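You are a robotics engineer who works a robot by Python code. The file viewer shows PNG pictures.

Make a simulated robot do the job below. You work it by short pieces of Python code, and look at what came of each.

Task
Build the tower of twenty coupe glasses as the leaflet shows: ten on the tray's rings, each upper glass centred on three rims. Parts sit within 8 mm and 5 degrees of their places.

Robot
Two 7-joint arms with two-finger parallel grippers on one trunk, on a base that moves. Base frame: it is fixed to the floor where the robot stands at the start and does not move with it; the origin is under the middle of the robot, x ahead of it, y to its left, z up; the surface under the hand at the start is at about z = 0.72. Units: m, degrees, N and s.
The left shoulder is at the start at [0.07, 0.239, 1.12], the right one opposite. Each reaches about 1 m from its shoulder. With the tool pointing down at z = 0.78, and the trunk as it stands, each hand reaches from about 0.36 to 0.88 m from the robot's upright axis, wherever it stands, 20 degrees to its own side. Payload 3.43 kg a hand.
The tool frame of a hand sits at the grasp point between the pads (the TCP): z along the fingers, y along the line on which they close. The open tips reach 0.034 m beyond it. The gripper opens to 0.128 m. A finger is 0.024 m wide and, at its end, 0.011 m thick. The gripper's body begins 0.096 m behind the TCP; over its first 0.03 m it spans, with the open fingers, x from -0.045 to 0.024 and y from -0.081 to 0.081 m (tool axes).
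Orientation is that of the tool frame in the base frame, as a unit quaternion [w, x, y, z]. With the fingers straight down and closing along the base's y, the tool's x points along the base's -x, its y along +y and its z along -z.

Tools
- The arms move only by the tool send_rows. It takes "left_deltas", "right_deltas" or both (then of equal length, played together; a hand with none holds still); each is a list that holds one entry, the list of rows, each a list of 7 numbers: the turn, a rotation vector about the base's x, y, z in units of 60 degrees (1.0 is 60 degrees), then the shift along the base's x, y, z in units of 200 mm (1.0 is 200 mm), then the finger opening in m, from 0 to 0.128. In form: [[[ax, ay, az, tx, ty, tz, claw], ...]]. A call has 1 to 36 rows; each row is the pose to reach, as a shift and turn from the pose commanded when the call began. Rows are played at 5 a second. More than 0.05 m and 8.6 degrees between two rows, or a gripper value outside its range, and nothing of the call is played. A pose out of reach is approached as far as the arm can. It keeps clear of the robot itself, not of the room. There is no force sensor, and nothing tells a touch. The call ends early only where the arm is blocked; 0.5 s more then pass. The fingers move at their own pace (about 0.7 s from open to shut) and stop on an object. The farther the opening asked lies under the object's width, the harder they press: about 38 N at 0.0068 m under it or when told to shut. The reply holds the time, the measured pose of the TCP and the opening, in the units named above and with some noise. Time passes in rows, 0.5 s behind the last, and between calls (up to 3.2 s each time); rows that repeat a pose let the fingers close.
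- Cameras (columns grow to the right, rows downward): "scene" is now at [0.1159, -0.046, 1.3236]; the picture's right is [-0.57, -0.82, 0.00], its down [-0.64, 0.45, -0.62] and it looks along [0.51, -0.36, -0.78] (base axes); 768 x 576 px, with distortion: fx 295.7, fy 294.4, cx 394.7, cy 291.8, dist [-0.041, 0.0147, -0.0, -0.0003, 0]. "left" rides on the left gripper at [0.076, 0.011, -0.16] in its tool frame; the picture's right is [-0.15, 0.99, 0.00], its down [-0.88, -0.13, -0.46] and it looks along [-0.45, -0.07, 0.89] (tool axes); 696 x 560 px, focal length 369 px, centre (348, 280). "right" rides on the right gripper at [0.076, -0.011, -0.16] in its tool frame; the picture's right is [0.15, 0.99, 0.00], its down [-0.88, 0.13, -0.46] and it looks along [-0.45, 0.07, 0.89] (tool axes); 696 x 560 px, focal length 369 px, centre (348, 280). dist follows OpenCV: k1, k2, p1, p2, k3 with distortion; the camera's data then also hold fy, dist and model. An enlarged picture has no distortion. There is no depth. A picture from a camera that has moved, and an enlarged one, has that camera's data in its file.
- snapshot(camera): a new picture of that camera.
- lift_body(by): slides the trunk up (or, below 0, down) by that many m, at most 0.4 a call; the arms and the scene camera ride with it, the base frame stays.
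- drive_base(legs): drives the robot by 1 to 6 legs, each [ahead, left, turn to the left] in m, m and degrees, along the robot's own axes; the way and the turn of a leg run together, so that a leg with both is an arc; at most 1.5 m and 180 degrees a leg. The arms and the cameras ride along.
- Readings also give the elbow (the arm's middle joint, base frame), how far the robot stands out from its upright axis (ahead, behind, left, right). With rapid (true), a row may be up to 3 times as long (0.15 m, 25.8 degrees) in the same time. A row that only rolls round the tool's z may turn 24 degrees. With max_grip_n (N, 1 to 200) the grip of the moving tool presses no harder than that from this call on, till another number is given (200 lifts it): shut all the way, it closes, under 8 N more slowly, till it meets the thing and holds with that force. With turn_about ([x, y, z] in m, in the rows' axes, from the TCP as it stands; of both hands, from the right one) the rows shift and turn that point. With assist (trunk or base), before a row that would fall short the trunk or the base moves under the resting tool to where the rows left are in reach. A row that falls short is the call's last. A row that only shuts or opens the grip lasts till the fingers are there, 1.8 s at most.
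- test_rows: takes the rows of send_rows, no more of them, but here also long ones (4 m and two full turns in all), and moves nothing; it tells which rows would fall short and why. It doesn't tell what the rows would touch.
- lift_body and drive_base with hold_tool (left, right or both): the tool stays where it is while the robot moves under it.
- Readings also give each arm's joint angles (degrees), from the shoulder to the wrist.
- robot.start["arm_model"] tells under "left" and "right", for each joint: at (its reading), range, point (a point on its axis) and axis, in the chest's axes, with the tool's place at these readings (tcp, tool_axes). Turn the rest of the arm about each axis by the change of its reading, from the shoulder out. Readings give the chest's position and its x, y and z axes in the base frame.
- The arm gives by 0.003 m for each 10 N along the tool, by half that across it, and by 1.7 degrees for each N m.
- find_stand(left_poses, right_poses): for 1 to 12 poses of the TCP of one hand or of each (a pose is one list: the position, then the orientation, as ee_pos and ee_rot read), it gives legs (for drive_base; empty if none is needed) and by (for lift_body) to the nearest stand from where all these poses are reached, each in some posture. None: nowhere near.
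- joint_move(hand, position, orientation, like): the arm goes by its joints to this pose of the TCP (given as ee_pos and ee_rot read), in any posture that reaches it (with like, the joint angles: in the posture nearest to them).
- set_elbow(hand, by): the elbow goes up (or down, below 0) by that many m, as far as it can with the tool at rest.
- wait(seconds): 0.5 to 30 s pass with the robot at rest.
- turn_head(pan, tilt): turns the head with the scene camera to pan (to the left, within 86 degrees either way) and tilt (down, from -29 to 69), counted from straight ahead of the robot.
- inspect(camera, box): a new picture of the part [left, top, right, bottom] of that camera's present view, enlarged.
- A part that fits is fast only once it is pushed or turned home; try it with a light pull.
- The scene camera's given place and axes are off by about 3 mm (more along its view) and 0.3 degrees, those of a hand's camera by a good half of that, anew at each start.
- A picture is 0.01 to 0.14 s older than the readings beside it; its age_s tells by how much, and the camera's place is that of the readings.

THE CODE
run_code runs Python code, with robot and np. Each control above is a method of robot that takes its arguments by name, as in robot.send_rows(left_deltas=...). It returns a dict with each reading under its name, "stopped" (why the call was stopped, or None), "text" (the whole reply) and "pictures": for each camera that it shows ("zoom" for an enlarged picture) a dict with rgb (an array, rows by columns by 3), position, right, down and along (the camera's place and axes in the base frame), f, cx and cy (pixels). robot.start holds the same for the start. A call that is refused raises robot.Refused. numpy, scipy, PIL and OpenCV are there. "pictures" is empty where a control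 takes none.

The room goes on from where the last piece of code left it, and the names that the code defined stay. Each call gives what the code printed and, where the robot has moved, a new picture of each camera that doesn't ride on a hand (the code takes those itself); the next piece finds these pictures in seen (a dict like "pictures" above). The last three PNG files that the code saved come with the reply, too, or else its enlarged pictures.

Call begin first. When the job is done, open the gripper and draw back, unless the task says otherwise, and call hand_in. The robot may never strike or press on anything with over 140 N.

Request:
begin()

```text
The code runs in /workdir/runs/start0.
clock: 0.0
left_ee_pos: [0.5205, -0.0496, 1.0255]
left_ee_rot: [-0.001, 0.0, 1.0, 0.001]
left_gripper_width: 0.1281
left_joint angles: [97.8, 9.8, -77.2, 99.3, -80.0, 102.5, -88.6]
left_elbow: [0.4954, 0.2798, 1.1818]
right_ee_pos: [0.3439, -0.4952, 0.959]
right_ee_rot: [-0.001, -0.001, 1.0, 0.001]
right_gripper_width: 0.1278
right_joint angles: [18.5, 114.0, -22.1, 132.3, -74.2, 73.5, -148.5]
right_elbow: [0.0466, -0.6367, 1.284]
trunk travel left (down, up): [-0.6, 0.34]
robot x, y, heading: [-0.0029, 0.0005, -0.2]
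stands out: [0.586, 0.299, 0.342, 0.724]
chest position: [0.0034, -0.0025, 1.1201]
chest axes: [[1.0, 0.0, -0.003], [0.0, 1.0, 0.002], [0.003, -0.002, 1.0]]
head pan, tilt: [-35.0, 51.5]
at 0 s; pictures: scene
```

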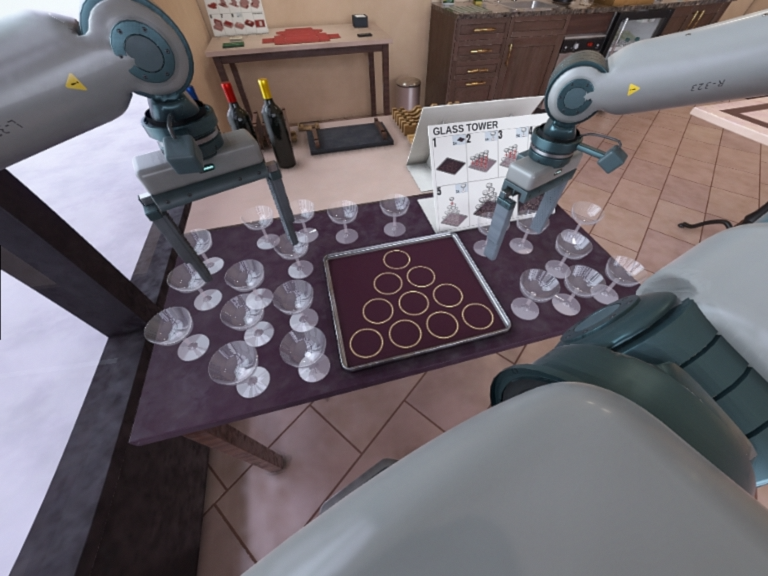

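```python
import json
from PIL import Image
print({k:v for k,v in robot.start.items() if k not in ('pictures',)})
def save(p,name):
    Image.fromarray(np.asarray(p['rgb']).astype(np.uint8)).save(name)
r=robot.inspect(camera='scene',box=[410,95,570,235]); save(r['pictures']['zoom'],'z.png')
print({k:v for k,v in r['pictures']['zoom'].items() if k!='rgb'})
r=robot.snapshot(camera='left'); save(r['pictures']['left'],'l.png')
print({k:v for k,v in r['pictures']['left'].items() if k!='rgb'})
r=robot.snapshot(camera='right'); save(r['pictures']['right'],'r.png')
print({k:v for k,v in r['pictures']['right'].items() if k!='rgb'})
print(r['text'])
```

```text
{'stopped': None, 'text': 'clock: 0.0\nleft_ee_pos: [0.5205, -0.0496, 1.0255]\nleft_ee_rot: [-0.001, 0.0, 1.0, 0.001]\nleft_gripper_width: 0.1281\nleft_joint angles: [97.8, 9.8, -77.2, 99.3, -80.0, 102.5, -88.6]\nleft_elbow: [0.4954, 0.2798, 1.1818]\nright_ee_pos: [0.3439, -0.4952, 0.959]\nright_ee_rot: [-0.001, -0.001, 1.0, 0.001]\nright_gripper_width: 0.1278\nright_joint angles: [18.5, 114.0, -22.1, 132.3, -74.2, 73.5, -148.5]\nright_elbow: [0.0466, -0.6367, 1.284]\ntrunk travel left (down, up): [-0.6, 0.34]\nrobot x, y, heading: [-0.0029, 0.0005, -0.2]\nstands out: [0.586, 0.299, 0.342, 0.724]\nchest position: [0.0034, -0.0025, 1.1201]\nchest axes: [[1.0, 0.0, -0.003], [0.0, 1.0, 0.002], [0.003, -0.002, 1.0]]\nhead pan, tilt: [-35.0, 51.5]', 'clock': 0.0, 'left_ee_pos': [0.5205, -0.0496, 1.0255], 'left_ee_rot': [-0.001, 0.0, 1.0, 0.001], 'left_gripper_width': 0.1281, 'left_joint angles': [97.8, 9.8, -77.2, 99.3, -80.0, 102.5, -88.6], 'left_elbow': [0.4954, 0.2798, 1.1818], 'right_ee_pos': [0.3439, -0.4952, 0.959], 'right_ee_rot': [-0.001, -0.001, 1.0, 0.001], 'right_gripper_width': 0.1278, 'right_joint angles': [18.5, 114.0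, -22.1, 132.3, -74.2, 73.5, -148.5], 'right_elbow': [0.0466, -0.6367, 1.284], 'trunk travel left (down, up)': [-0.6, 0.34], 'robot x, y, heading': [-0.0029, 0.0005, -0.2], 'stands out': [0.586, 0.299, 0.342, 0.724], 'chest position': [0.0034, -0.0025, 1.1201], 'chest axes': [[1.0, 0.0, -0.003], [0.0, 1.0, 0.002], [0.003, -0.002, 1.0]], 'head pan, tilt': [-35.0, 51.5], 'arm_model': {'left': {'at': [97.82, 9.82, -77.23, 99.32, -80.01, 102.46, -88.56], 'range': [[-66.0, 170.0], [-23.0, 147.0], [-147.0, 147.0], [2.0, 144.0], [-164.0, 164.0], [-115.0, 115.0], [-172.0, 172.0]], 'point': [[0.0666, 0.1655, 0.0002], [0.0666, 0.2417, 0.0001], [0.192, 0.2636, 0.0176], [0.489, 0.2835, 0.0666], [0.5183, 0.1789, 0.0958], [0.5125, -0.0444, 0.1459], [0.5127, -0.0446, 0.0909]], 'axis': [[0.0, -1.0, 0.002], [-0.1391, 0.002, 0.9903], [-0.9758, -0.1709, -0.1367], [0.173, -0.2197, -0.9601], [0.0257, 0.9755, -0.2186], [0.9997, -0.0252, 0.0051], [-0.0051, 0.003, 1.0]], 'slides': [False, False, False, False, False, False, False], 'tcp': [0.5136, -0.0451, -0.0901], 'tool_axes': [[-1.0, 0.0001, -0.0051], [0.0001, 1.0, -0.003], [0.0051, -0.003, -1.0]]}, 'right': {'at': [18.5, 113.96, -22.14, 132.29, -74.18, 73.46, -148.46], 'range': [[-66.0, 170.0], [-23.0, 147.0], [-147.0, 147.0], [2.0, 144.0], [-164.0, 164.0], [-115.0, 115.0], [-172.0, 172.0]], 'point': [[0.0666, -0.1611, 0.0009], [0.0666, -0.2372, 0.001], [0.0499, -0.3546, 0.0507], [0.0431, -0.6334, 0.1657], [0.1498, -0.6048, 0.144], [0.3371, -0.4901, 0.0795], [0.3373, -0.4902, 0.0245]], 'axis': [[0.0, -1.0, 0.002], [-0.9474, -0.0006, -0.3202], [-0.13, -0.913, 0.3866], [0.0859, 0.378, 0.9218], [0.8182, 0.5012, -0.2818], [-0.5235, 0.852, -0.0048], [0.005, -0.0026, -1.0]], 'slides': [False, False, False, False, False, False, False], 'tcp': [0.3382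, -0.4907, -0.1565], 'tool_axes': [[-1.0, -0.0006, -0.005], [-0.0006, 1.0, -0.0026], [0.005, -0.0026, -1.0]]}}}
{'position': array([ 0.1159, -0.046 ,  1.3236]), 'right': array([-5.738e-01, -8.190e-01,  1.000e-04]), 'down': array([-0.6427,  0.4502, -0.6198]), 'along': array([ 0.5076, -0.3557, -0.7847]), 'f': 1171.1, 'cx': -2.3, 'cy': 802.4, 'age_s': 0.052}
{'position': array([ 0.4448, -0.0382,  1.1849]), 'right': array([1.467e-01, 9.892e-01, 2.000e-04]), 'down': array([ 0.8812, -0.1308,  0.4544]), 'along': array([ 0.4495, -0.0665, -0.8908]), 'f': 369.4, 'cx': 348.0, 'cy': 280.0, 'age_s': 0.039}
{'position': array([ 0.2695, -0.5065,  1.1177]), 'right': array([-0.1461,  0.9892,  0.0028]), 'down': array([0.8817, 0.1289, 0.4539]), 'along': array([ 0.4487,  0.0688, -0.891 ]), 'f': 369.4, 'cx': 348.0, 'cy': 280.0, 'age_s': 0.043}
taken
at 0 s; pictures: z.png, l.png, r.png
```

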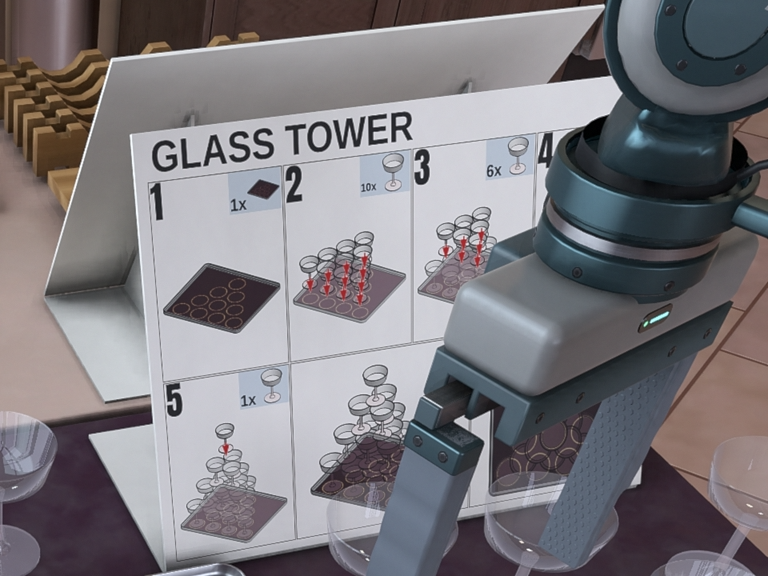

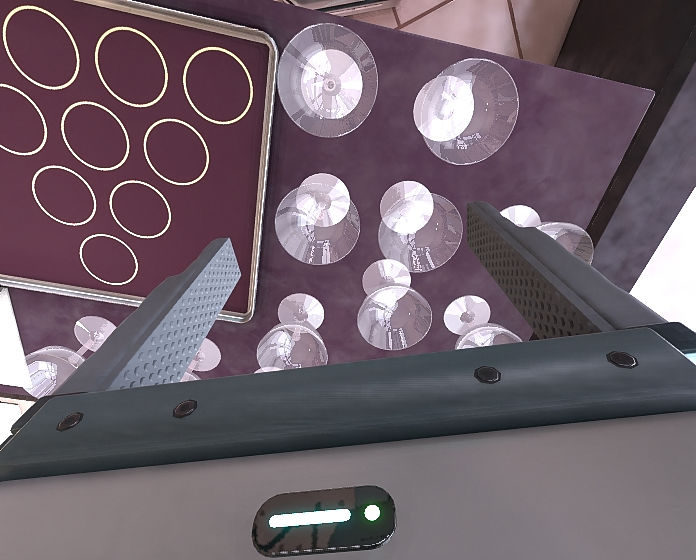

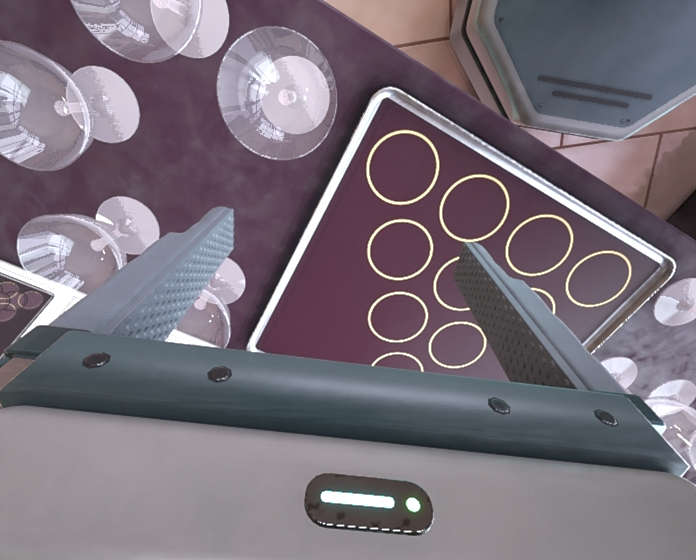

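```python
import cv2
src='''
import numpy as np, cv2, time
from PIL import Image, ImageDraw
from scipy.spatial.transform import Rotation as Rot
def save(p,name):
    a=p['rgb'] if isinstance(p,dict) else p
    Image.fromarray(np.asarray(a).astype(np.uint8)).save(name)
def camR(p):
    M=np.array([p['right'],p['down'],p['along']],float)
    u,s,vt=np.linalg.svd(M); return u@vt
def camK(p):
    return np.array([[p['f'],0,p['cx']],[0,p.get('fy',p['f']),p['cy']],[0,0,1.]])
def camD(p):
    return np.array(p['dist'],float) if p.get('dist') is not None else np.zeros(5)
def ray(p,uv):
    uv=np.asarray(uv,float).reshape(-1,1,2)
    n=cv2.undistortPoints(uv,camK(p),camD(p)).reshape(-1,2)
    d=np.c_[n,np.ones(len(n))]@camR(p)
    return d/np.linalg.norm(d,axis=1,keepdims=True)
def onz(p,uv,z):
    d=ray(p,uv); o=np.array(p['position'])
    return o+d*((z-o[2])/d[:,2])[:,None]
def proj(p,X):
    X=np.asarray(X,float).reshape(-1,3)
    c=(X-np.array(p['position']))@camR(p).T
    x=c[:,0]/c[:,2]; y=c[:,1]/c[:,2]
    k1,k2,p1,p2,k3=camD(p); r2=x*x+y*y; g=1+k1*r2+k2*r2*r2+k3*r2**3
    xd=x*g+2*p1*x*y+p2*(r2+2*x*x); yd=y*g+p1*(r2+2*y*y)+2*p2*x*y
    K=camK(p)
    return np.c_[K[0,0]*xd+K[0,2],K[1,1]*yd+K[1,2]]
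def q2R(q): return Rot.from_quat([q[1],q[2],q[3],q[0]])
def R2q(R):
    q=R.as_quat(); return [float(q[3]),float(q[0]),float(q[1]),float(q[2])]
'''
open('h1.py','w').write(src); exec(src)
S=robot.start['pictures']['scene']
print({k:v for k,v in S.items() if k!='rgb'})
np.set_printoptions(precision=4,suppress=True,linewidth=150)
print('table',onz(S,[[130,443],[400,378],[560,335],[640,287],[545,195],[185,232]],0.72))
print('tray',onz(S,[[345,370],[511,328],[455,233],[324,257]],0.735))
print('rings',onz(S,[[366,343],[404,333],[442,324],[477,316],[378,311],[413,302],[447,295],[388,283],[420,276],[396,259]],0.723))
```

```text
{'position': array([ 0.1159, -0.046 ,  1.3236]), 'right': array([-5.738e-01, -8.190e-01,  1.000e-04]), 'down': array([-0.6427,  0.4502, -0.6198]), 'along': array([ 0.5076, -0.3557, -0.7847]), 'f': 295.7, 'cx': 394.7, 'cy': 291.8, 'fy': 294.4, 'dist': array([-0.041 ,  0.0147, -0.    , -0.0003,  0.    ]), 'model': 'radial', 'age_s': 0.052}
table [[ 0.4937  0.2987  0.72  ]
 [ 0.3085 -0.1947  0.72  ]
 [ 0.1759 -0.5641  0.72  ]
 [ 0.1403 -0.8711  0.72  ]
 [ 0.5608 -1.015   0.72  ]
 [ 1.0856  0.085   0.72  ]]
tray [[ 0.3842 -0.1064  0.735 ]
 [ 0.2531 -0.4726  0.735 ]
 [ 0.5784 -0.5928  0.735 ]
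 [ 0.7128 -0.2221  0.735 ]]
rings [[ 0.4196 -0.179   0.723 ]
 [ 0.3912 -0.2654  0.723 ]
 [ 0.3591 -0.3543  0.723 ]
 [ 0.3274 -0.4393  0.723 ]
 [ 0.4784 -0.2499  0.723 ]
 [ 0.451  -0.3371  0.723 ]
 [ 0.4187 -0.4223  0.723 ]
 [ 0.539  -0.3208  0.723 ]
 [ 0.5099 -0.4057  0.723 ]
 [ 0.5999 -0.3897  0.723 ]]
at 0 s; pictures: none, as the robot has not moved
```

```python
ims=[]
for pan,tilt in [(-80,50),(30,45),(-20,30)]:
    r=robot.turn_head(pan=pan,tilt=tilt)
    p=robot.snapshot(camera='scene')['pictures']['scene']
    save(p,f'h{pan}.png')
print(r['text'])
```

```text
clock: 5.4
left_ee_pos: [0.5204, -0.0498, 1.0257]
left_ee_rot: [-0.001, 0.0, 1.0, 0.001]
left_gripper_width: 0.1281
left_joint angles: [97.8, 9.8, -77.2, 99.2, -79.9, 102.5, -88.6]
left_elbow: [0.4954, 0.2798, 1.1818]
right_ee_pos: [0.3442, -0.4955, 0.9589]
right_ee_rot: [-0.001, -0.001, 1.0, 0.001]
right_gripper_width: 0.1278
right_joint angles: [18.4, 113.9, -22.1, 132.2, -74.1, 73.5, -148.6]
right_elbow: [0.0474, -0.6369, 1.2823]
trunk travel left (down, up): [-0.6, 0.34]
robot x, y, heading: [-0.0029, 0.0005, -0.2]
stands out: [0.586, 0.299, 0.341, 0.724]
chest position: [0.0034, -0.0025, 1.1201]
chest axes: [[1.0, 0.0, -0.0031], [0.0, 1.0, 0.002], [0.0031, -0.002, 1.0]]
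head pan, tilt: [-20.0, 30.0]
at 5 s; pictures: scene, h-80.png, h30.png, h-20.png
```

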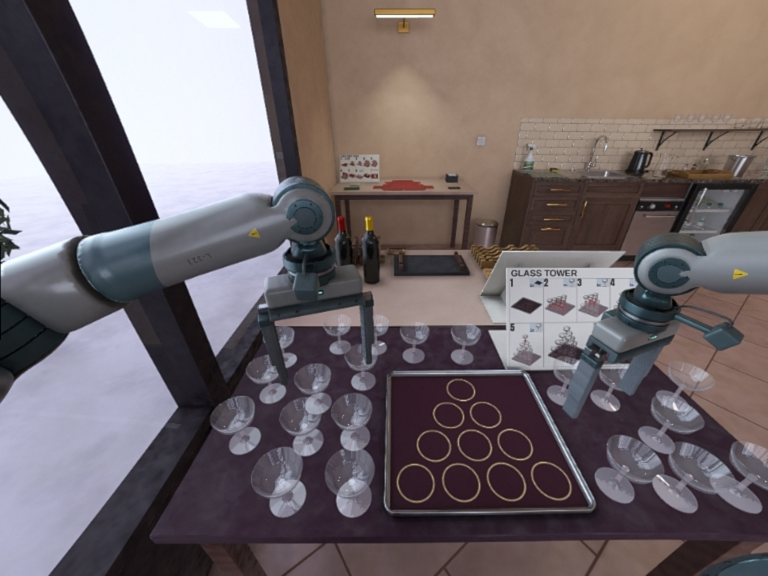

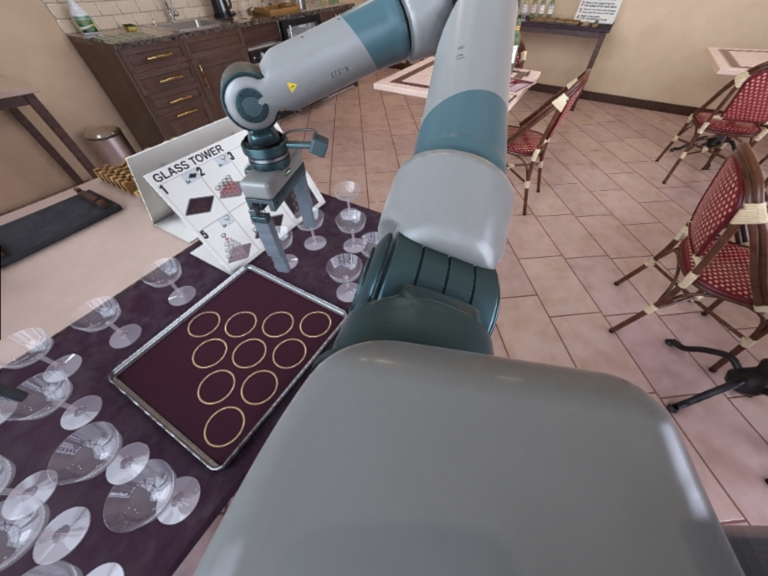

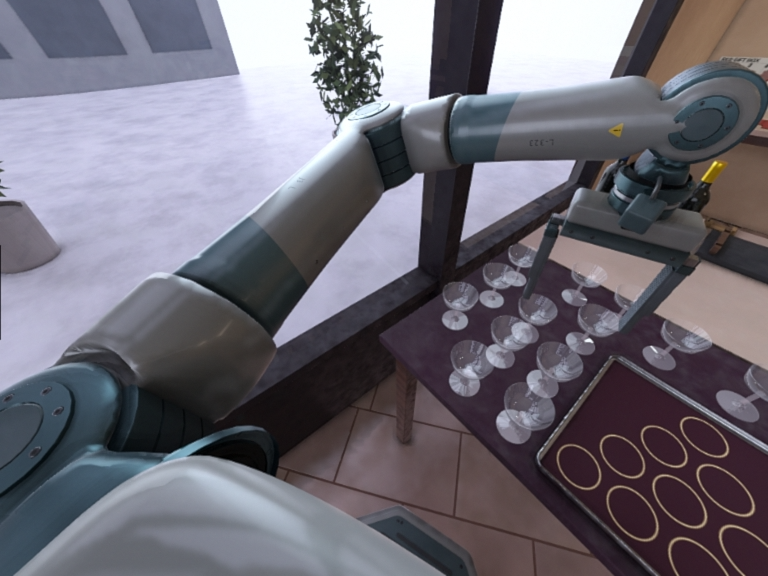

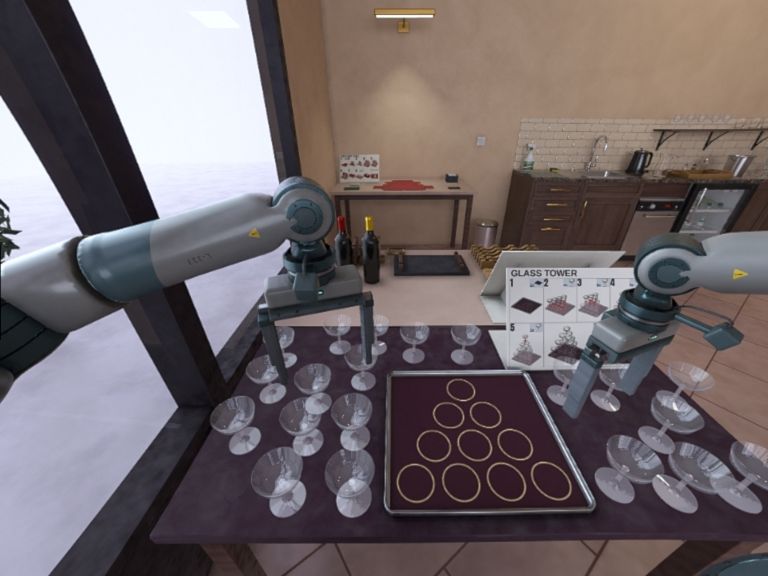

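```python
r=robot.lift_body(by=0.12)
r=robot.drive_base(legs=[[0,0,-20],[0,-0.15,0]])
print(r['text'])
r=robot.turn_head(pan=0,tilt=48)
print({k:v for k,v in r.items() if k not in('text','pictures')})
```

```text
clock: 10.2
left_ee_pos: [0.4244, -0.3602, 1.1451]
left_ee_rot: [-0.001, 0.171, 0.985, 0.001]
left_gripper_width: 0.1281
left_joint angles: [97.9, 9.7, -77.2, 99.2, -79.9, 102.6, -88.6]
left_elbow: [0.5073, -0.0381, 1.305]
right_ee_pos: [0.1081, -0.7212, 1.0777]
right_ee_rot: [-0.001, 0.171, 0.985, 0.002]
right_gripper_width: 0.1278
right_joint angles: [18.5, 114.1, -22.1, 132.2, -73.9, 73.5, -148.6]
right_elbow: [-0.2208, -0.7528, 1.4039]
trunk travel left (down, up): [-0.719, 0.221]
robot x, y, heading: [-0.0486, -0.1345, -19.5]
stands out: [0.586, 0.299, 0.339, 0.725]
chest position: [-0.0478, -0.1416, 1.2385]
chest axes: [[0.9418, -0.3363, -0.0031], [0.3363, 0.9418, 0.0032], [0.0018, -0.004, 1.0]]
head pan, tilt: [-20.0, 30.0]
{'stopped': None, 'clock': 11.4, 'left_ee_pos': [0.4239, -0.3588, 1.1462], 'left_ee_rot': [-0.001, 0.17, 0.985, 0.0], 'left_gripper_width': 0.1281, 'left_joint angles': [97.9, 9.8, -77.2, 99.2, -79.9, 102.6, -88.6], 'left_elbow': [0.5092, -0.0371, 1.3048], 'right_ee_pos': [0.1092, -0.7196, 1.0776], 'right_ee_rot': [-0.001, 0.17, 0.985, 0.001], 'right_gripper_width': 0.1278, 'right_joint angles': [18.4, 114.1, -22.0, 132.2, -73.9, 73.5, -148.6], 'right_elbow': [-0.2208, -0.7528, 1.4039], 'trunk travel left (down, up)': [-0.719, 0.221], 'robot x, y, heading': [-0.0486, -0.1345, -19.5], 'stands out': [0.586, 0.299, 0.341, 0.724], 'chest position': [-0.0461, -0.1414, 1.2388], 'chest axes': [[0.9419, -0.3359, -0.0031], [0.3359, 0.9419, 0.0021], [0.0022, -0.003, 1.0]], 'head pan, tilt': [-0.1, 47.9]}
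at 11 s; pictures: scene
```

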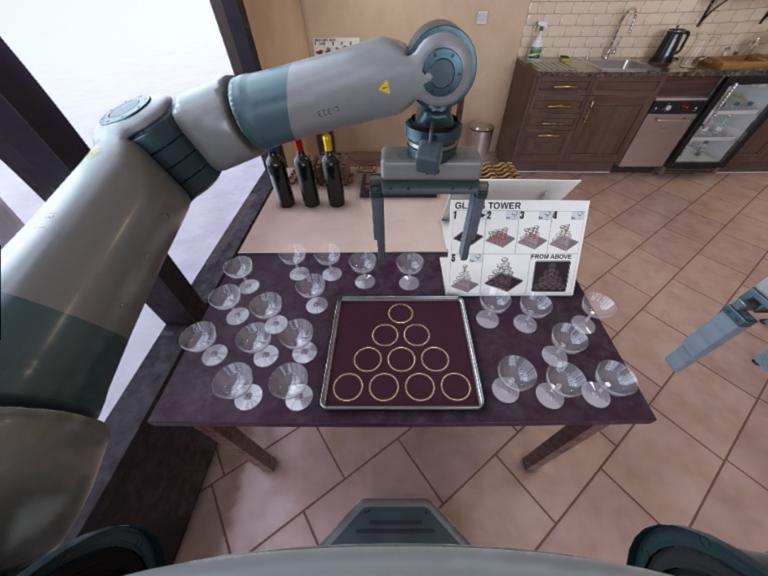

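```python
Z={}
for n,b in [('leaf',[440,190,595,305]),('L',[170,235,410,415]),('R',[460,275,650,417])]:
    Z[n]=robot.inspect(camera='scene',box=b)['pictures']['zoom']; save(Z[n],n+'.png')
S1=seen['scene']
```

```text
at 11 s; pictures: leaf.png, L.png, R.png
```

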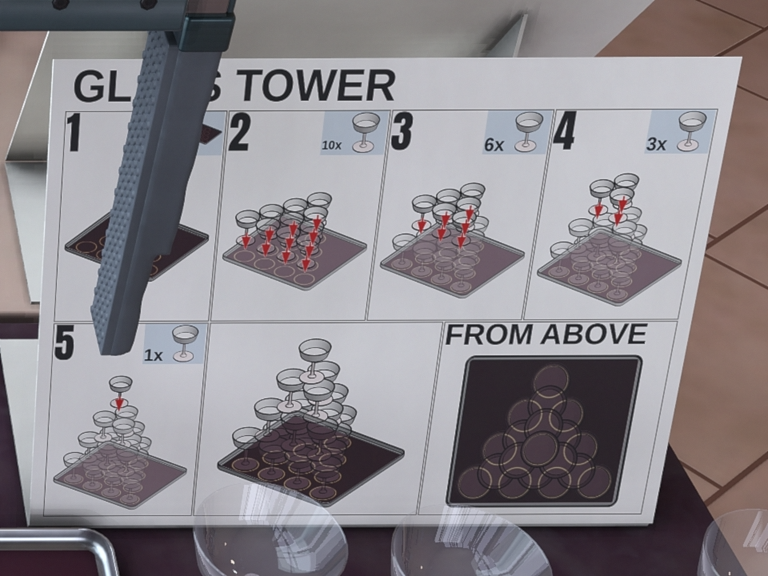

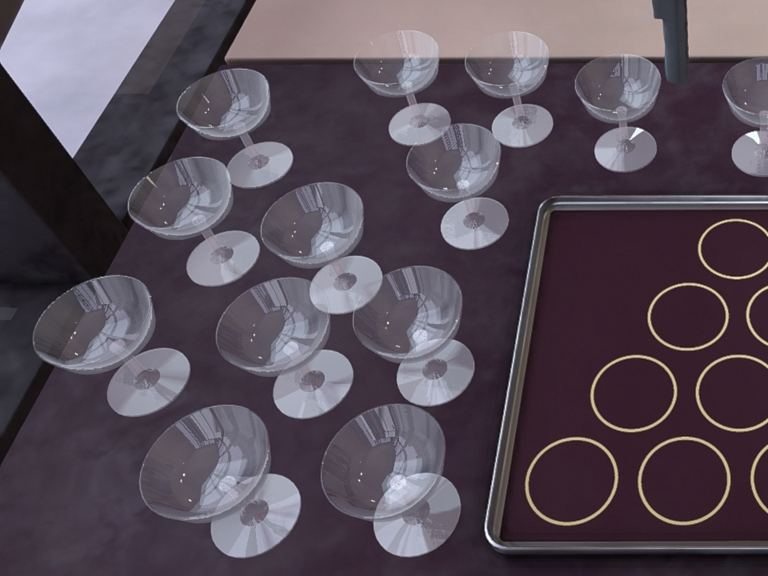

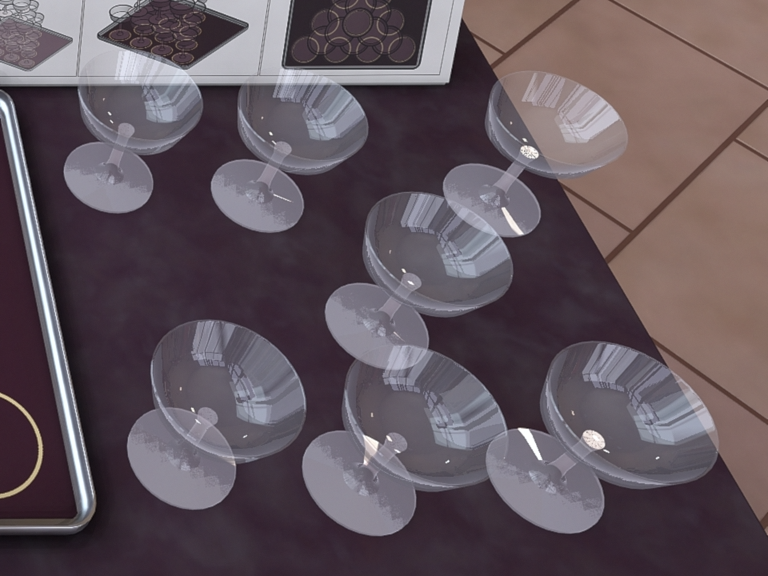

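```python
src2='''
HD=-19.5
R0=Rot.from_quat([0,1,0,0])
def Rz(a): return Rot.from_euler('z',a,degrees=True)
ORG=np.array([-0.0486,-0.1345,0.])
def T2B(u,v,z): return ORG+Rz(HD).apply([u,v,z])
def B2T(X): return Rz(-HD).apply(np.asarray(X,float)-ORG)
def down(yaw,pitch=0,roll=0):
    # yaw relative to table frame; pitch>0 : fingers lean ahead
    return Rz(HD+yaw)*Rot.from_euler('y',-pitch,degrees=True)*Rot.from_euler('x',roll,degrees=True)*R0
ST={}
GR={'left':0.128,'right':0.128}
def upd(r):
    for k,v in r.items():
        if k not in('text','pictures'): ST[k]=v
    return r
def pose(h): return np.array(ST[h+'_ee_pos'],float), q2R(ST[h+'_ee_rot'])
def yaw_of(h):
    p,R=pose(h); x=-R.apply([1,0,0]); return (np.degrees(np.arctan2(x[1],x[0]))-HD+180)%360-180
def mkrows(h,wps,step=0.03,astep=7.0,ease=True):
    """wps: list of (pos,R,grip[,step]); straight legs with eased ends"""
    p0,Rs=pose(h); pc,Rc,gc=p0,Rs,GR[h]; rows=[]
    for w in wps:
        p,R,g=w[:3]; st=w[3] if len(w)>3 else step
        p=pc if p is None else np.array(p,float); R=Rc if R is None else R; g=gc if g is None else g
        rv=(R*Rc.inv()).as_rotvec(); d=np.linalg.norm(p-pc); a=np.degrees(np.linalg.norm(rv))
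        m=max(d/st,a/astep)
        if ease and m>1:
            n=int(np.ceil(m))+2
            wv=np.ones(n); wv[0]=wv[-1]=0.33
            if n>=4: wv[1]=wv[-2]=0.67
            while wv.max()/wv.sum()*m>1.0001:
                wv=np.insert(wv,len(wv)//2,1.0)
            ss=np.cumsum(wv)/wv.sum()
        else:
            n=max(1,int(np.ceil(m))); ss=np.arange(1,n+1)/n
        for s in ss:
            Ri=Rot.from_rotvec(rv*s)*Rc
            rows.append((pc+(p-pc)*s,Ri,gc+(g-gc)*s))
        pc,Rc,gc=p,R,g
    return rows
def todelta(rows,p0,Rs):
    return [[*map(float,np.degrees((R*Rs.inv()).as_rotvec())/60),*map(float,(p-p0)/0.2),float(np.clip(g,0,0.128))] for p,R,g in rows]
def test(h,wps,**kw):
    rows=mkrows(h,wps,**kw); p0,Rs=pose(h)
    if len(rows)>36:
        idx=np.unique(np.round(np.linspace(0,len(rows)-1,36)).astype(int)); rows=[rows[i] for i in idx]
    return robot.test_rows(**{h+'_deltas':[todelta(rows,p0,Rs)]})
def go(h,wps,step=0.03,astep=7.0,ease=True,**kw):
    rows=mkrows(h,wps,step,astep,ease); p0,Rs=pose(h); r=None
    for i in range(0,len(rows),36):
        ch=rows[i:i+36]
        r=upd(robot.send_rows(**{h+'_deltas':[todelta(ch,p0,Rs)]},**kw)); GR[h]=ch[-1][2]
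        p0,Rs=ch[-1][0],ch[-1][1]
        e=np.linalg.norm(pose(h)[0]-p0); ea=np.degrees((pose(h)[1]*Rs.inv()).magnitude())
        if r['stopped'] or e>0.006 or ea>2.5:
            raise RuntimeError(f'move short: {r["stopped"]} e={e:.4f} ea={ea:.1f} '+r['text'])
    return r
def show(h):
    p,R=pose(h); z=R.apply([0,0,1])
    print(h,'T',B2T(p),'yaw %.1f'%yaw_of(h),'tilt %.2f'%np.degrees(np.arccos(-z[2])),'w',ST[h+'_gripper_width'],'q',ST[h+'_joint angles'],'elb',B2T(ST[h+'_elbow']))
def snap(c):
    r=upd(robot.snapshot(camera=c)); p=r['pictures'][c]; p['cam']=c; return p
def zoom(c,box):
    r=upd(robot.inspect(camera=c,box=[int(round(b)) for b in box])); p=r['pictures']['zoom']; p['cam']=c; return p
'''
open('h2.py','w').write(src2); exec(src2)
upd(robot.wait(seconds=1))
for i in range(5):
    r=robot.snapshot(camera='left'); p=r['pictures']['left']
    print(r.keys() if i==0 else '',p['position'],p['along'],p['right'])
for i in range(5):
    r=upd(robot.wait(seconds=0.5)); print(r['left_ee_pos'],r['left_ee_rot'],r['robot x, y, heading'],r['chest position'])
show('left');show('right')
r=test('left',[(T2B(0.62,0.05,1.0),down(0),None)]); print(r['text'])
r=test('right',[(T2B(0.5,-0.35,1.05),down(0),None)]); print(r['text'])
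```

```text
dict_keys(['stopped', 'text', 'taken', 'pictures']) [ 0.3579 -0.3233  1.3054] [ 0.4005 -0.2123 -0.8914] [0.4704 0.8824 0.0012]
 [ 0.3579 -0.3233  1.3054] [ 0.4005 -0.2123 -0.8914] [0.4704 0.8824 0.0012]
 [ 0.3579 -0.3233  1.3054] [ 0.4005 -0.2123 -0.8914] [0.4704 0.8824 0.0012]
 [ 0.3579 -0.3233  1.3054] [ 0.4005 -0.2123 -0.8914] [0.4704 0.8824 0.0012]
 [ 0.3579 -0.3233  1.3054] [ 0.4005 -0.2123 -0.8914] [0.4704 0.8824 0.0012]
[0.4239, -0.3587, 1.1463] [-0.001, 0.17, 0.985, 0.0] [-0.0486, -0.1345, -19.5] [-0.046, -0.1414, 1.2388]
[0.4239, -0.3587, 1.1463] [-0.001, 0.17, 0.985, 0.0] [-0.0486, -0.1345, -19.5] [-0.046, -0.1414, 1.2388]
[0.4239, -0.3587, 1.1463] [-0.001, 0.17, 0.985, 0.0] [-0.0486, -0.1345, -19.5] [-0.046, -0.1414, 1.2388]
[0.4239, -0.3587, 1.1463] [-0.001, 0.17, 0.985, 0.0] [-0.0486, -0.1345, -19.5] [-0.046, -0.1414, 1.2388]
[0.4239, -0.3587, 1.1463] [-0.001, 0.17, 0.985, 0.0] [-0.0486, -0.1345, -19.5] [-0.046, -0.1414, 1.2388]
left T [ 0.5202 -0.0536  1.1463] yaw -0.1 tilt 0.11 w 0.1281 q [97.9, 9.8, -77.2, 99.2, -79.9, 102.6, -88.6] elb [0.4933 0.278  1.3048]
right T [ 0.344  -0.4987  1.0777] yaw -0.1 tilt 0.16 w 0.1278 q [18.4, 114.1, -22.0, 132.2, -73.9, 73.5, -148.6] elb [ 0.0441 -0.6403  1.4039]
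every row is in reach
every row is in reach
at 15 s; pictures: scene
```

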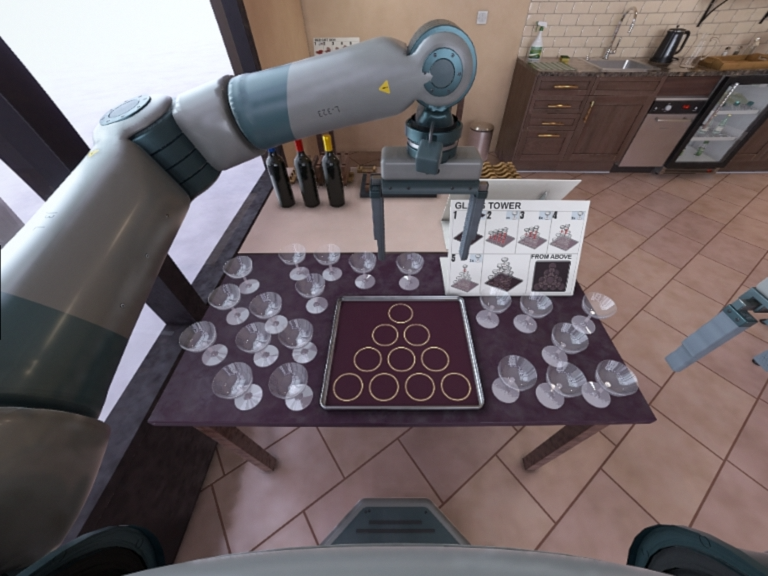

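```python
rings0=onz(S1,[[348,387],[384,387],[419,387],[455,387],[367,359],[401,359],[435,359],[385,335],[416,335],[400,313]],0.723)
print(B2T(rings0))
CAL=[]
sc=zoom('scene',[315,285,490,416]); CAL.append(sc); save(sc,'sc.png')
def calpose(h,u,v,z,yaw,pitch=0,roll=0):
    wp=[(T2B(u,v,z),down(yaw,pitch,roll),None)]
    t=test(h,wp)['text']
    if 'every row is in reach' not in t:
        print('skip',u,v,z,yaw,t); return
    go(h,wp); upd(robot.wait(seconds=0.5)); show(h)
    p=snap(h); p['ee']=pose(h); CAL.append(p); return p
ps=[]
for a in [(0.62,0.0,1.0,0),(0.60,-0.02,0.90,0),(0.56,0.02,0.93,40),(0.58,-0.05,0.93,-45)]:
    ps.append(calpose('left',*a))
save(np.vstack([np.hstack([p['rgb'] for p in ps[:2]]),np.hstack([p['rgb'] for p in ps[2:]])]),'m.png')
```

```text
[[ 0.4561  0.1128  0.723 ]
 [ 0.4557  0.0205  0.723 ]
 [ 0.4552 -0.0692  0.723 ]
 [ 0.4543 -0.1615  0.723 ]
 [ 0.5367  0.0686  0.723 ]
 [ 0.5362 -0.0246  0.723 ]
 [ 0.5355 -0.1177  0.723 ]
 [ 0.6151  0.0206  0.723 ]
 [ 0.6145 -0.0697  0.723 ]
 [ 0.6961 -0.0245  0.723 ]]
left T [0.6189 0.0014 0.9999] yaw -0.1 tilt 0.11 w 0.1281 q [88.8, 15.4, -87.8, 89.7, -91.3, 91.8, -105.7] elb [0.493  0.3184 1.2272]
left T [ 0.599  -0.0204  0.9004] yaw -0.1 tilt 0.11 w 0.1281 q [81.1, 13.0, -92.5, 89.7, -98.8, 85.5, -102.8] elb [0.4933 0.3006 1.1686]
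left T [0.5613 0.0174 0.9295] yaw 40.2 tilt 0.51 w 0.1281 q [81.5, 19.5, -90.1, 101.7, -98.6, 89.0, -57.4] elb [0.4829 0.3453 1.181 ]
left T [ 0.5792 -0.0483  0.929 ] yaw -45.0 tilt 0.57 w 0.1281 q [83.9, 10.7, -92.9, 91.7, -95.9, 85.8, -143.6] elb [0.4939 0.2826 1.1929]
at 27 s; pictures: scene, sc.png, m.png
```

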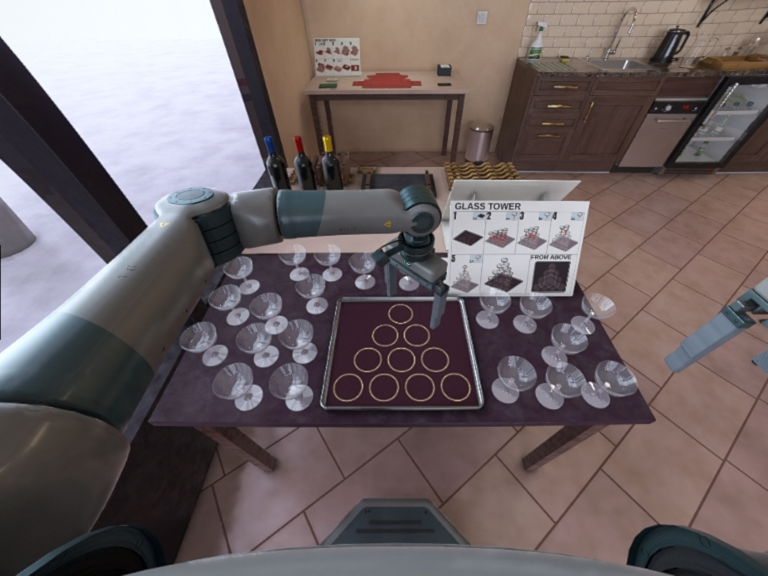

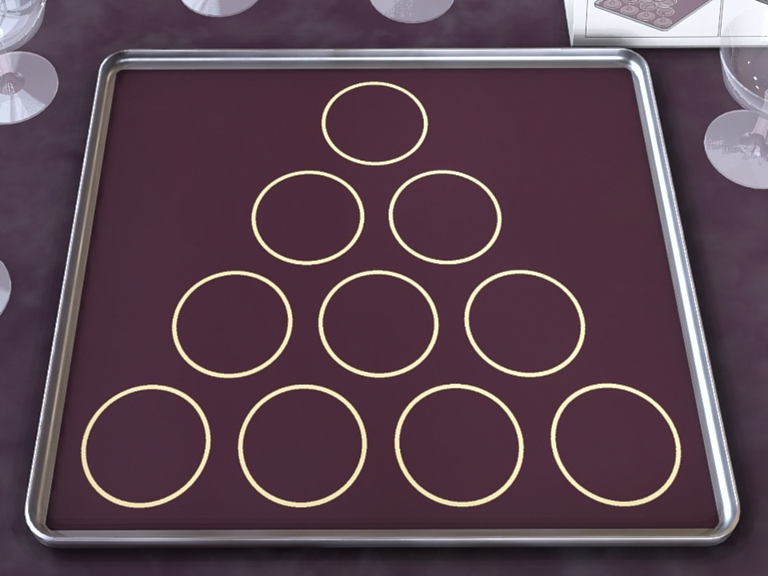

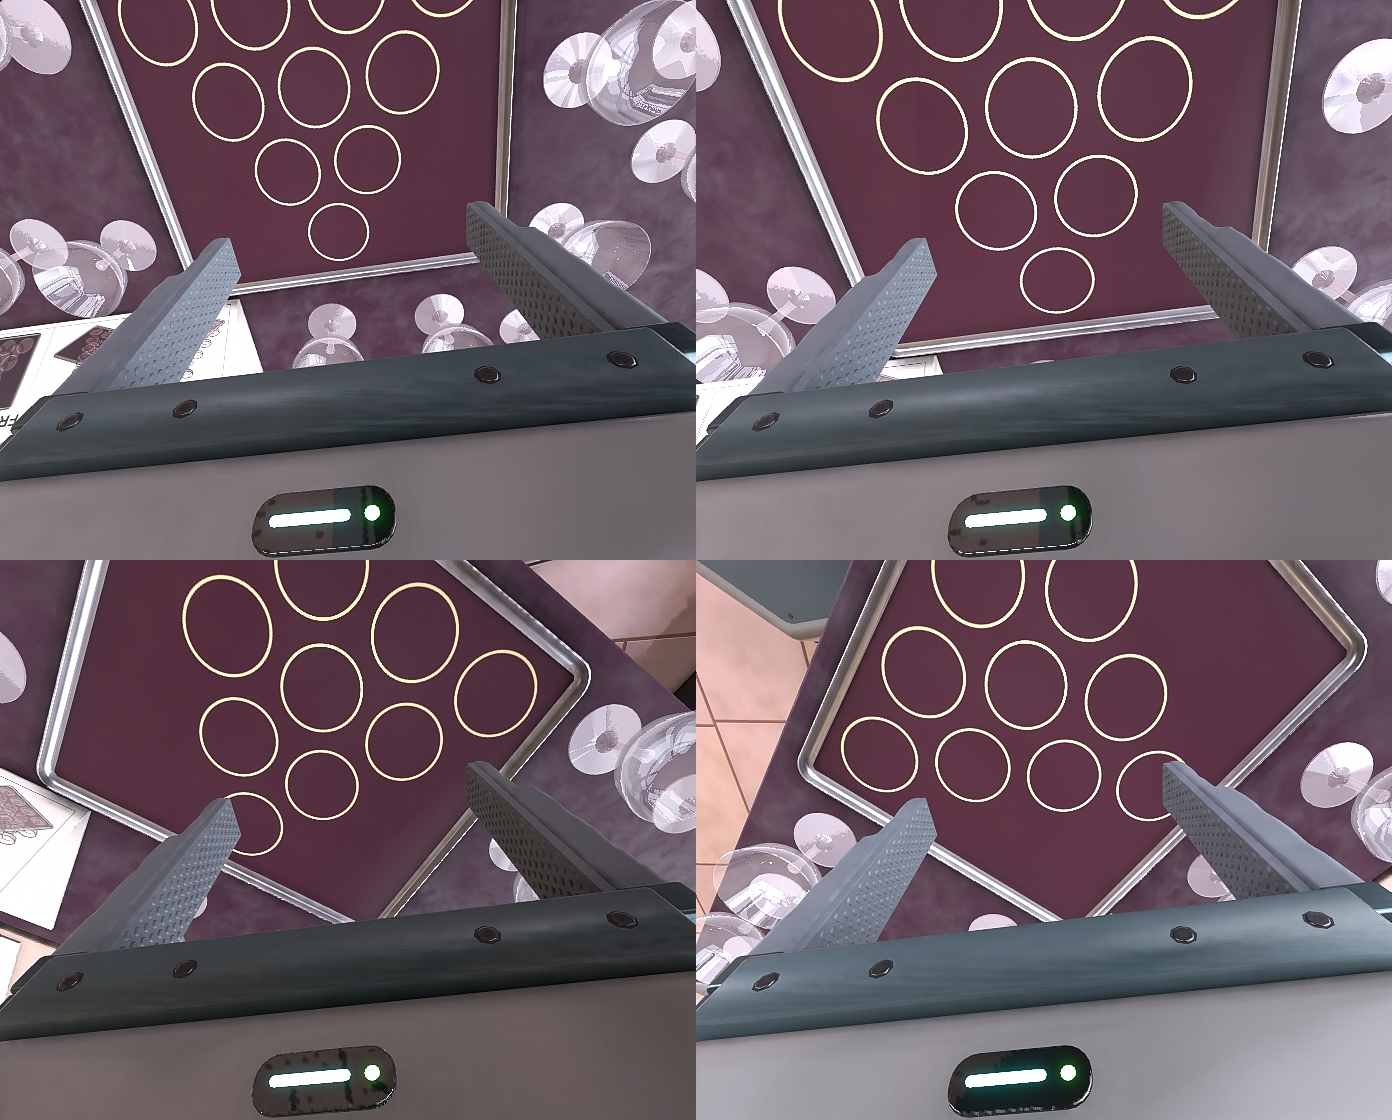

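```python
ps=[]
for a in [(0.56,0.0,0.95,0,-20,0),(0.56,0.0,0.95,0,15,15),(0.55,-0.02,0.95,30,0,-20),(0.53,0.0,0.93,95),(0.50,-0.02,0.93,160),(0.55,0.0,1.1,60)]:
    ps.append(calpose('left',*a))
go('left',[(T2B(0.45,0.30,1.12),down(30),None)]); show('left')
for a in [(0.58,-0.03,1.05,0),(0.58,-0.03,0.92,0),(0.56,0.0,0.93,45),(0.53,0.0,0.93,100),(0.50,-0.02,0.93,160),(0.56,0.0,0.95,60,-20,0),(0.56,0.0,0.95,30,15,15),(0.55,-0.02,0.95,30,0,-20),(0.58,-0.04,0.93,-30)]:
    ps.append(calpose('right',*a))
ps=[p for p in ps if p is not None]
def mosaic(ps,nc=4,sc=0.5):
    ims=[cv2.resize(np.asarray(p['rgb'] if isinstance(p,dict) else p),None,fx=sc,fy=sc,interpolation=cv2.INTER_AREA) for p in ps]
    H=max(i.shape[0] for i in ims); W=max(i.shape[1] for i in ims)
    nr=-(-len(ims)//nc); M=np.zeros((nr*H,nc*W,3),np.uint8)
    for k,i in enumerate(ims): M[k//nc*H:k//nc*H+i.shape[0],k%nc*W:k%nc*W+i.shape[1]]=i
    return M
save(mosaic(ps),'m.png')
```

```text
left T [0.5605 0.0019 0.9517] yaw -0.4 tilt 19.91 w 0.1281 q [83.1, 14.0, -89.5, 83.7, -78.1, 95.1, -109.9] elb [0.4914 0.3079 1.1911]
left T [ 0.5604 -0.0015  0.95  ] yaw -0.1 tilt 21.02 w 0.1281 q [90.3, 9.1, -101.3, 104.8, -105.6, 95.5, -81.4] elb [0.4997 0.2735 1.2375]
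left T [ 0.5488 -0.0177  0.9503] yaw 30.3 tilt 19.66 w 0.1281 q [80.1, 25.3, -88.2, 114.1, -109.0, 74.1, -59.7] elb [0.467  0.3918 1.1715]
left T [ 0.5305 -0.0023  0.9307] yaw 95.0 tilt 0.36 w 0.1281 q [77.8, 17.8, -85.7, 106.1, -101.4, 93.3, 2.6] elb [0.483  0.3337 1.1523]
left T [ 0.5001 -0.02    0.9279] yaw 160.1 tilt 0.36 w 0.1281 q [74.2, 15.3, -82.4, 109.2, -103.4, 98.2, 72.1] elb [0.4778 0.3166 1.1227]
left T [ 0.5512 -0.0003  1.0989] yaw 60.0 tilt 0.58 w 0.1281 q [94.7, 16.9, -80.8, 101.1, -83.2, 99.8, -34.7] elb [0.4899 0.3304 1.2793]
left T [0.4497 0.3017 1.1222] yaw 29.9 tilt 0.26 w 0.1281 q [97.2, 61.5, -76.2, 128.5, -74.5, 103.0, -80.8] elb [0.2978 0.5974 1.2758]
right T [ 0.5782 -0.0284  1.0496] yaw -0.1 tilt 0.16 w 0.1278 q [82.1, 18.3, -75.9, 99.7, -95.7, 102.5, -100.2] elb [ 0.4821 -0.3477  1.2196]
right T [ 0.5824 -0.0323  0.9222] yaw -0.1 tilt 0.26 w 0.1278 q [74.8, 19.3, -85.6, 97.3, -104.7, 91.0, -102.7] elb [ 0.4717 -0.3542  1.1633]
right T [0.5596 0.0016 0.9293] yaw 45.2 tilt 0.23 w 0.1278 q [77.6, 16.0, -89.3, 99.1, -102.5, 89.0, -142.1] elb [ 0.4828 -0.3289  1.1771]
skip 0.53 0.0 0.93 100 right hand would fall short: row 7, 8, 9, 10 (row 7: joint 7 at its end (1 is at the shoulder); short by 0.004 m and 6.0 degrees; another posture of the arm reaches the last pose; with assist the robot looks for a place from which the rows are in reach)
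skip 0.5 -0.02 0.93 160 right hand would fall short: row 7, 8, 9, 10, 11, 12, 13, 14, 15, 16, 17, 18, 19 (row 7: joint 7 at its end (1 is at the shoulder); short by 0.003 m and 6.0 degrees; another posture of the arm reaches the last pose; with assist the robot looks for a place from which the rows are in reach)
right T [0.5576 0.     0.9507] yaw 59.9 tilt 20.18 w 0.1278 q [83.5, 5.3, -96.0, 83.2, -89.3, 101.6, -161.2] elb [ 0.496  -0.2495  1.2187]
right T [0.5618 0.0017 0.9494] yaw 30.3 tilt 20.76 w 0.1278 q [73.9, 26.9, -84.6, 109.0, -106.3, 72.1, -130.9] elb [ 0.4532 -0.4053  1.1627]
right T [ 0.5474 -0.0229  0.9497] yaw 29.7 tilt 20.14 w 0.1278 q [84.6, 10.2, -99.3, 103.5, -106.7, 99.2, -115.4] elb [ 0.4936 -0.2852  1.2295]
right T [ 0.5811 -0.0391  0.9293] yaw -29.9 tilt 0.26 w 0.1278 q [76.0, 20.1, -87.0, 97.5, -103.3, 89.8, -73.3] elb [ 0.4716 -0.3628  1.1761]
at 74 s; pictures: scene, m.png
```

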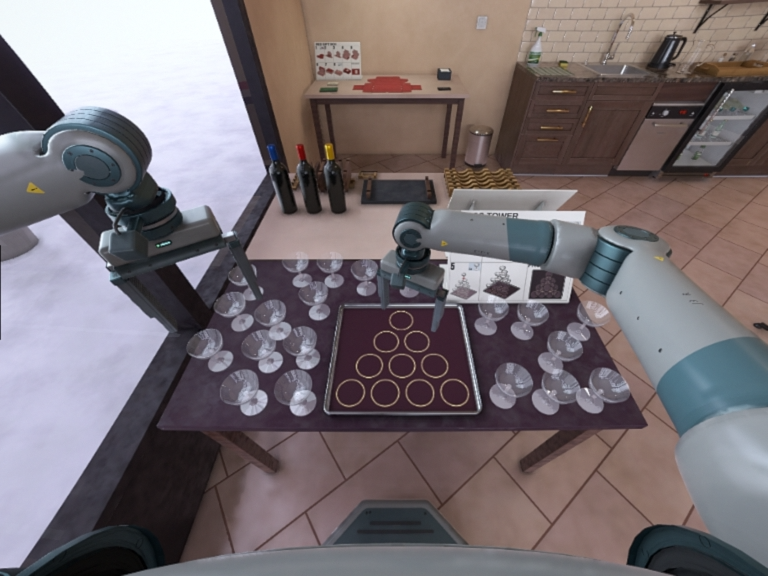

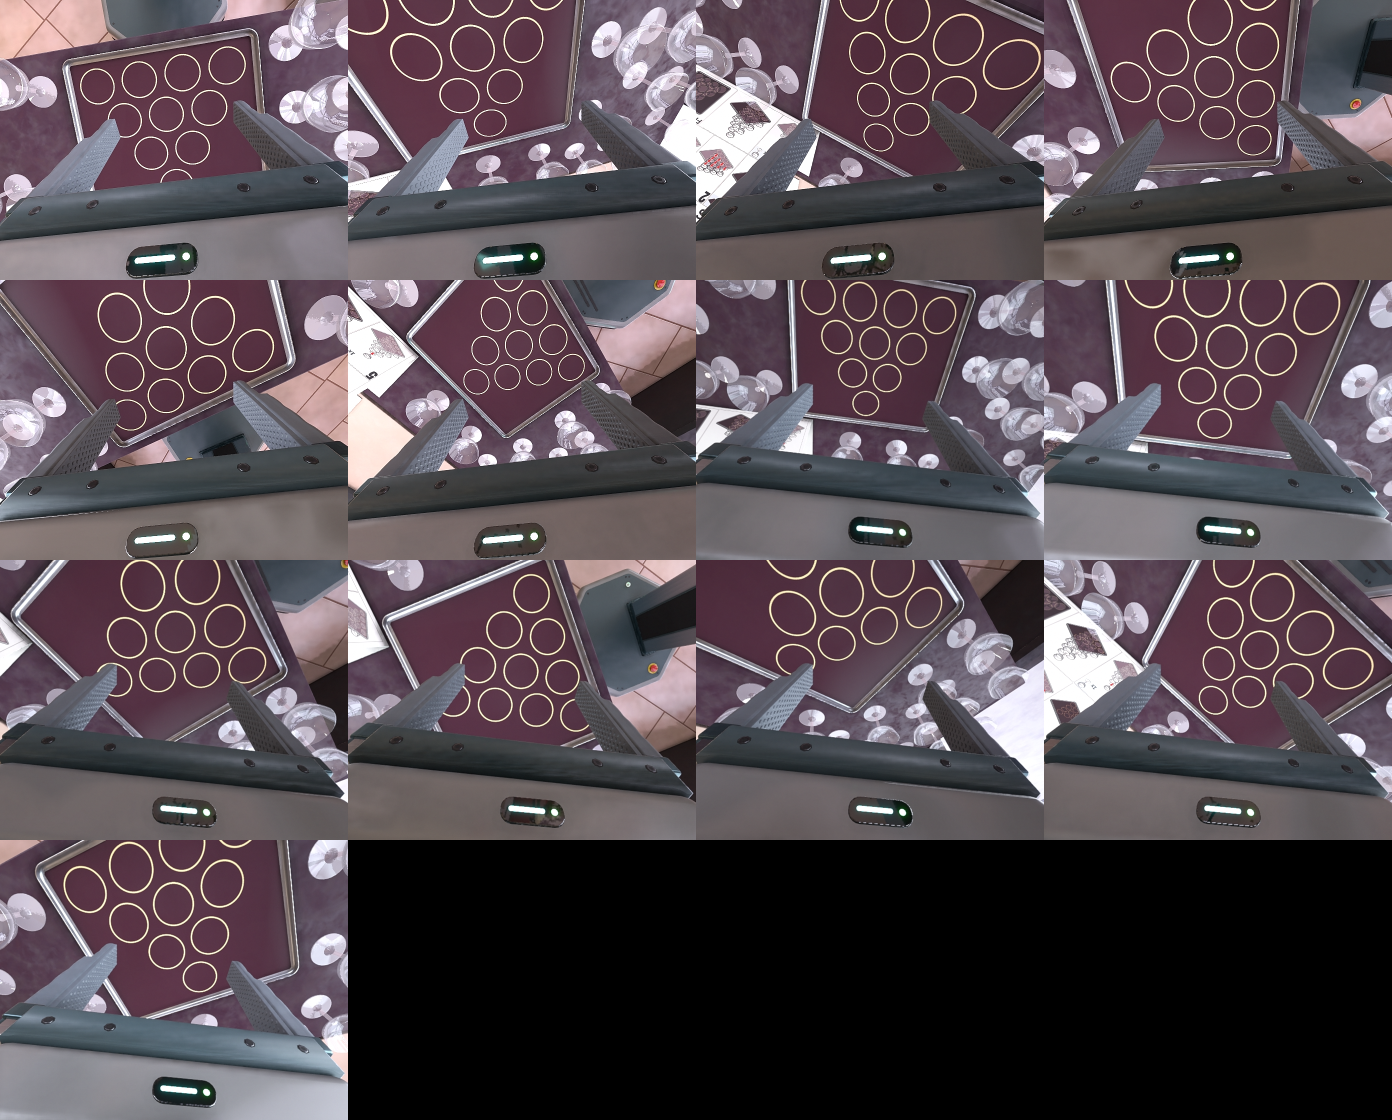

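```python
S=seen['scene']; print(B2T(S['position']))
print('sill on floor',B2T(onz(S,[[212,462],[190,520]],0)))
print('table',B2T(onz(S,[[158,429],[648,426],[240,260]],0.72)))
for a in [(0.53,-0.03,0.93,-95),(0.50,-0.02,0.93,-160)]:
    calpose('right',*a)
go('right',[(T2B(0.5,-0.1,1.1),down(-90),None),(T2B(0.42,-0.35,1.12),down(-30),None)]); show('right')
robot.turn_head(pan=55,tilt=35); W1=snap('scene'); save(W1,'w.png')
upd(robot.turn_head(pan=0,tilt=48)); print(ST['chest position'])
```

```text
[ 0.1351 -0.002   1.4831]
sill on floor [[0.4352 0.8165 0.    ]
 [0.2256 0.8217 0.    ]]
table [[ 0.3616  0.5841  0.72  ]
 [ 0.3626 -0.6402  0.72  ]
 [ 0.9882  0.5931  0.72  ]]
right T [ 0.5309 -0.0296  0.9299] yaw -94.7 tilt 0.47 w 0.1278 q [70.9, 20.2, -82.2, 107.0, -107.6, 96.2, -0.7] elb [ 0.462  -0.3583  1.144 ]
right T [ 0.4993 -0.0205  0.9305] yaw -160.3 tilt 0.16 w 0.1278 q [68.9, 19.3, -80.7, 111.5, -108.0, 98.8, 69.3] elb [ 0.4568 -0.3536  1.1229]
right T [ 0.422 -0.349  1.122] yaw -30.0 tilt 0.11 w 0.1278 q [81.3, 67.7, -62.6, 133.2, -79.1, 106.4, -83.9] elb [ 0.2583 -0.6283  1.2591]
[-0.0462, -0.1394, 1.2721]
at 90 s; pictures: scene, w.png
```

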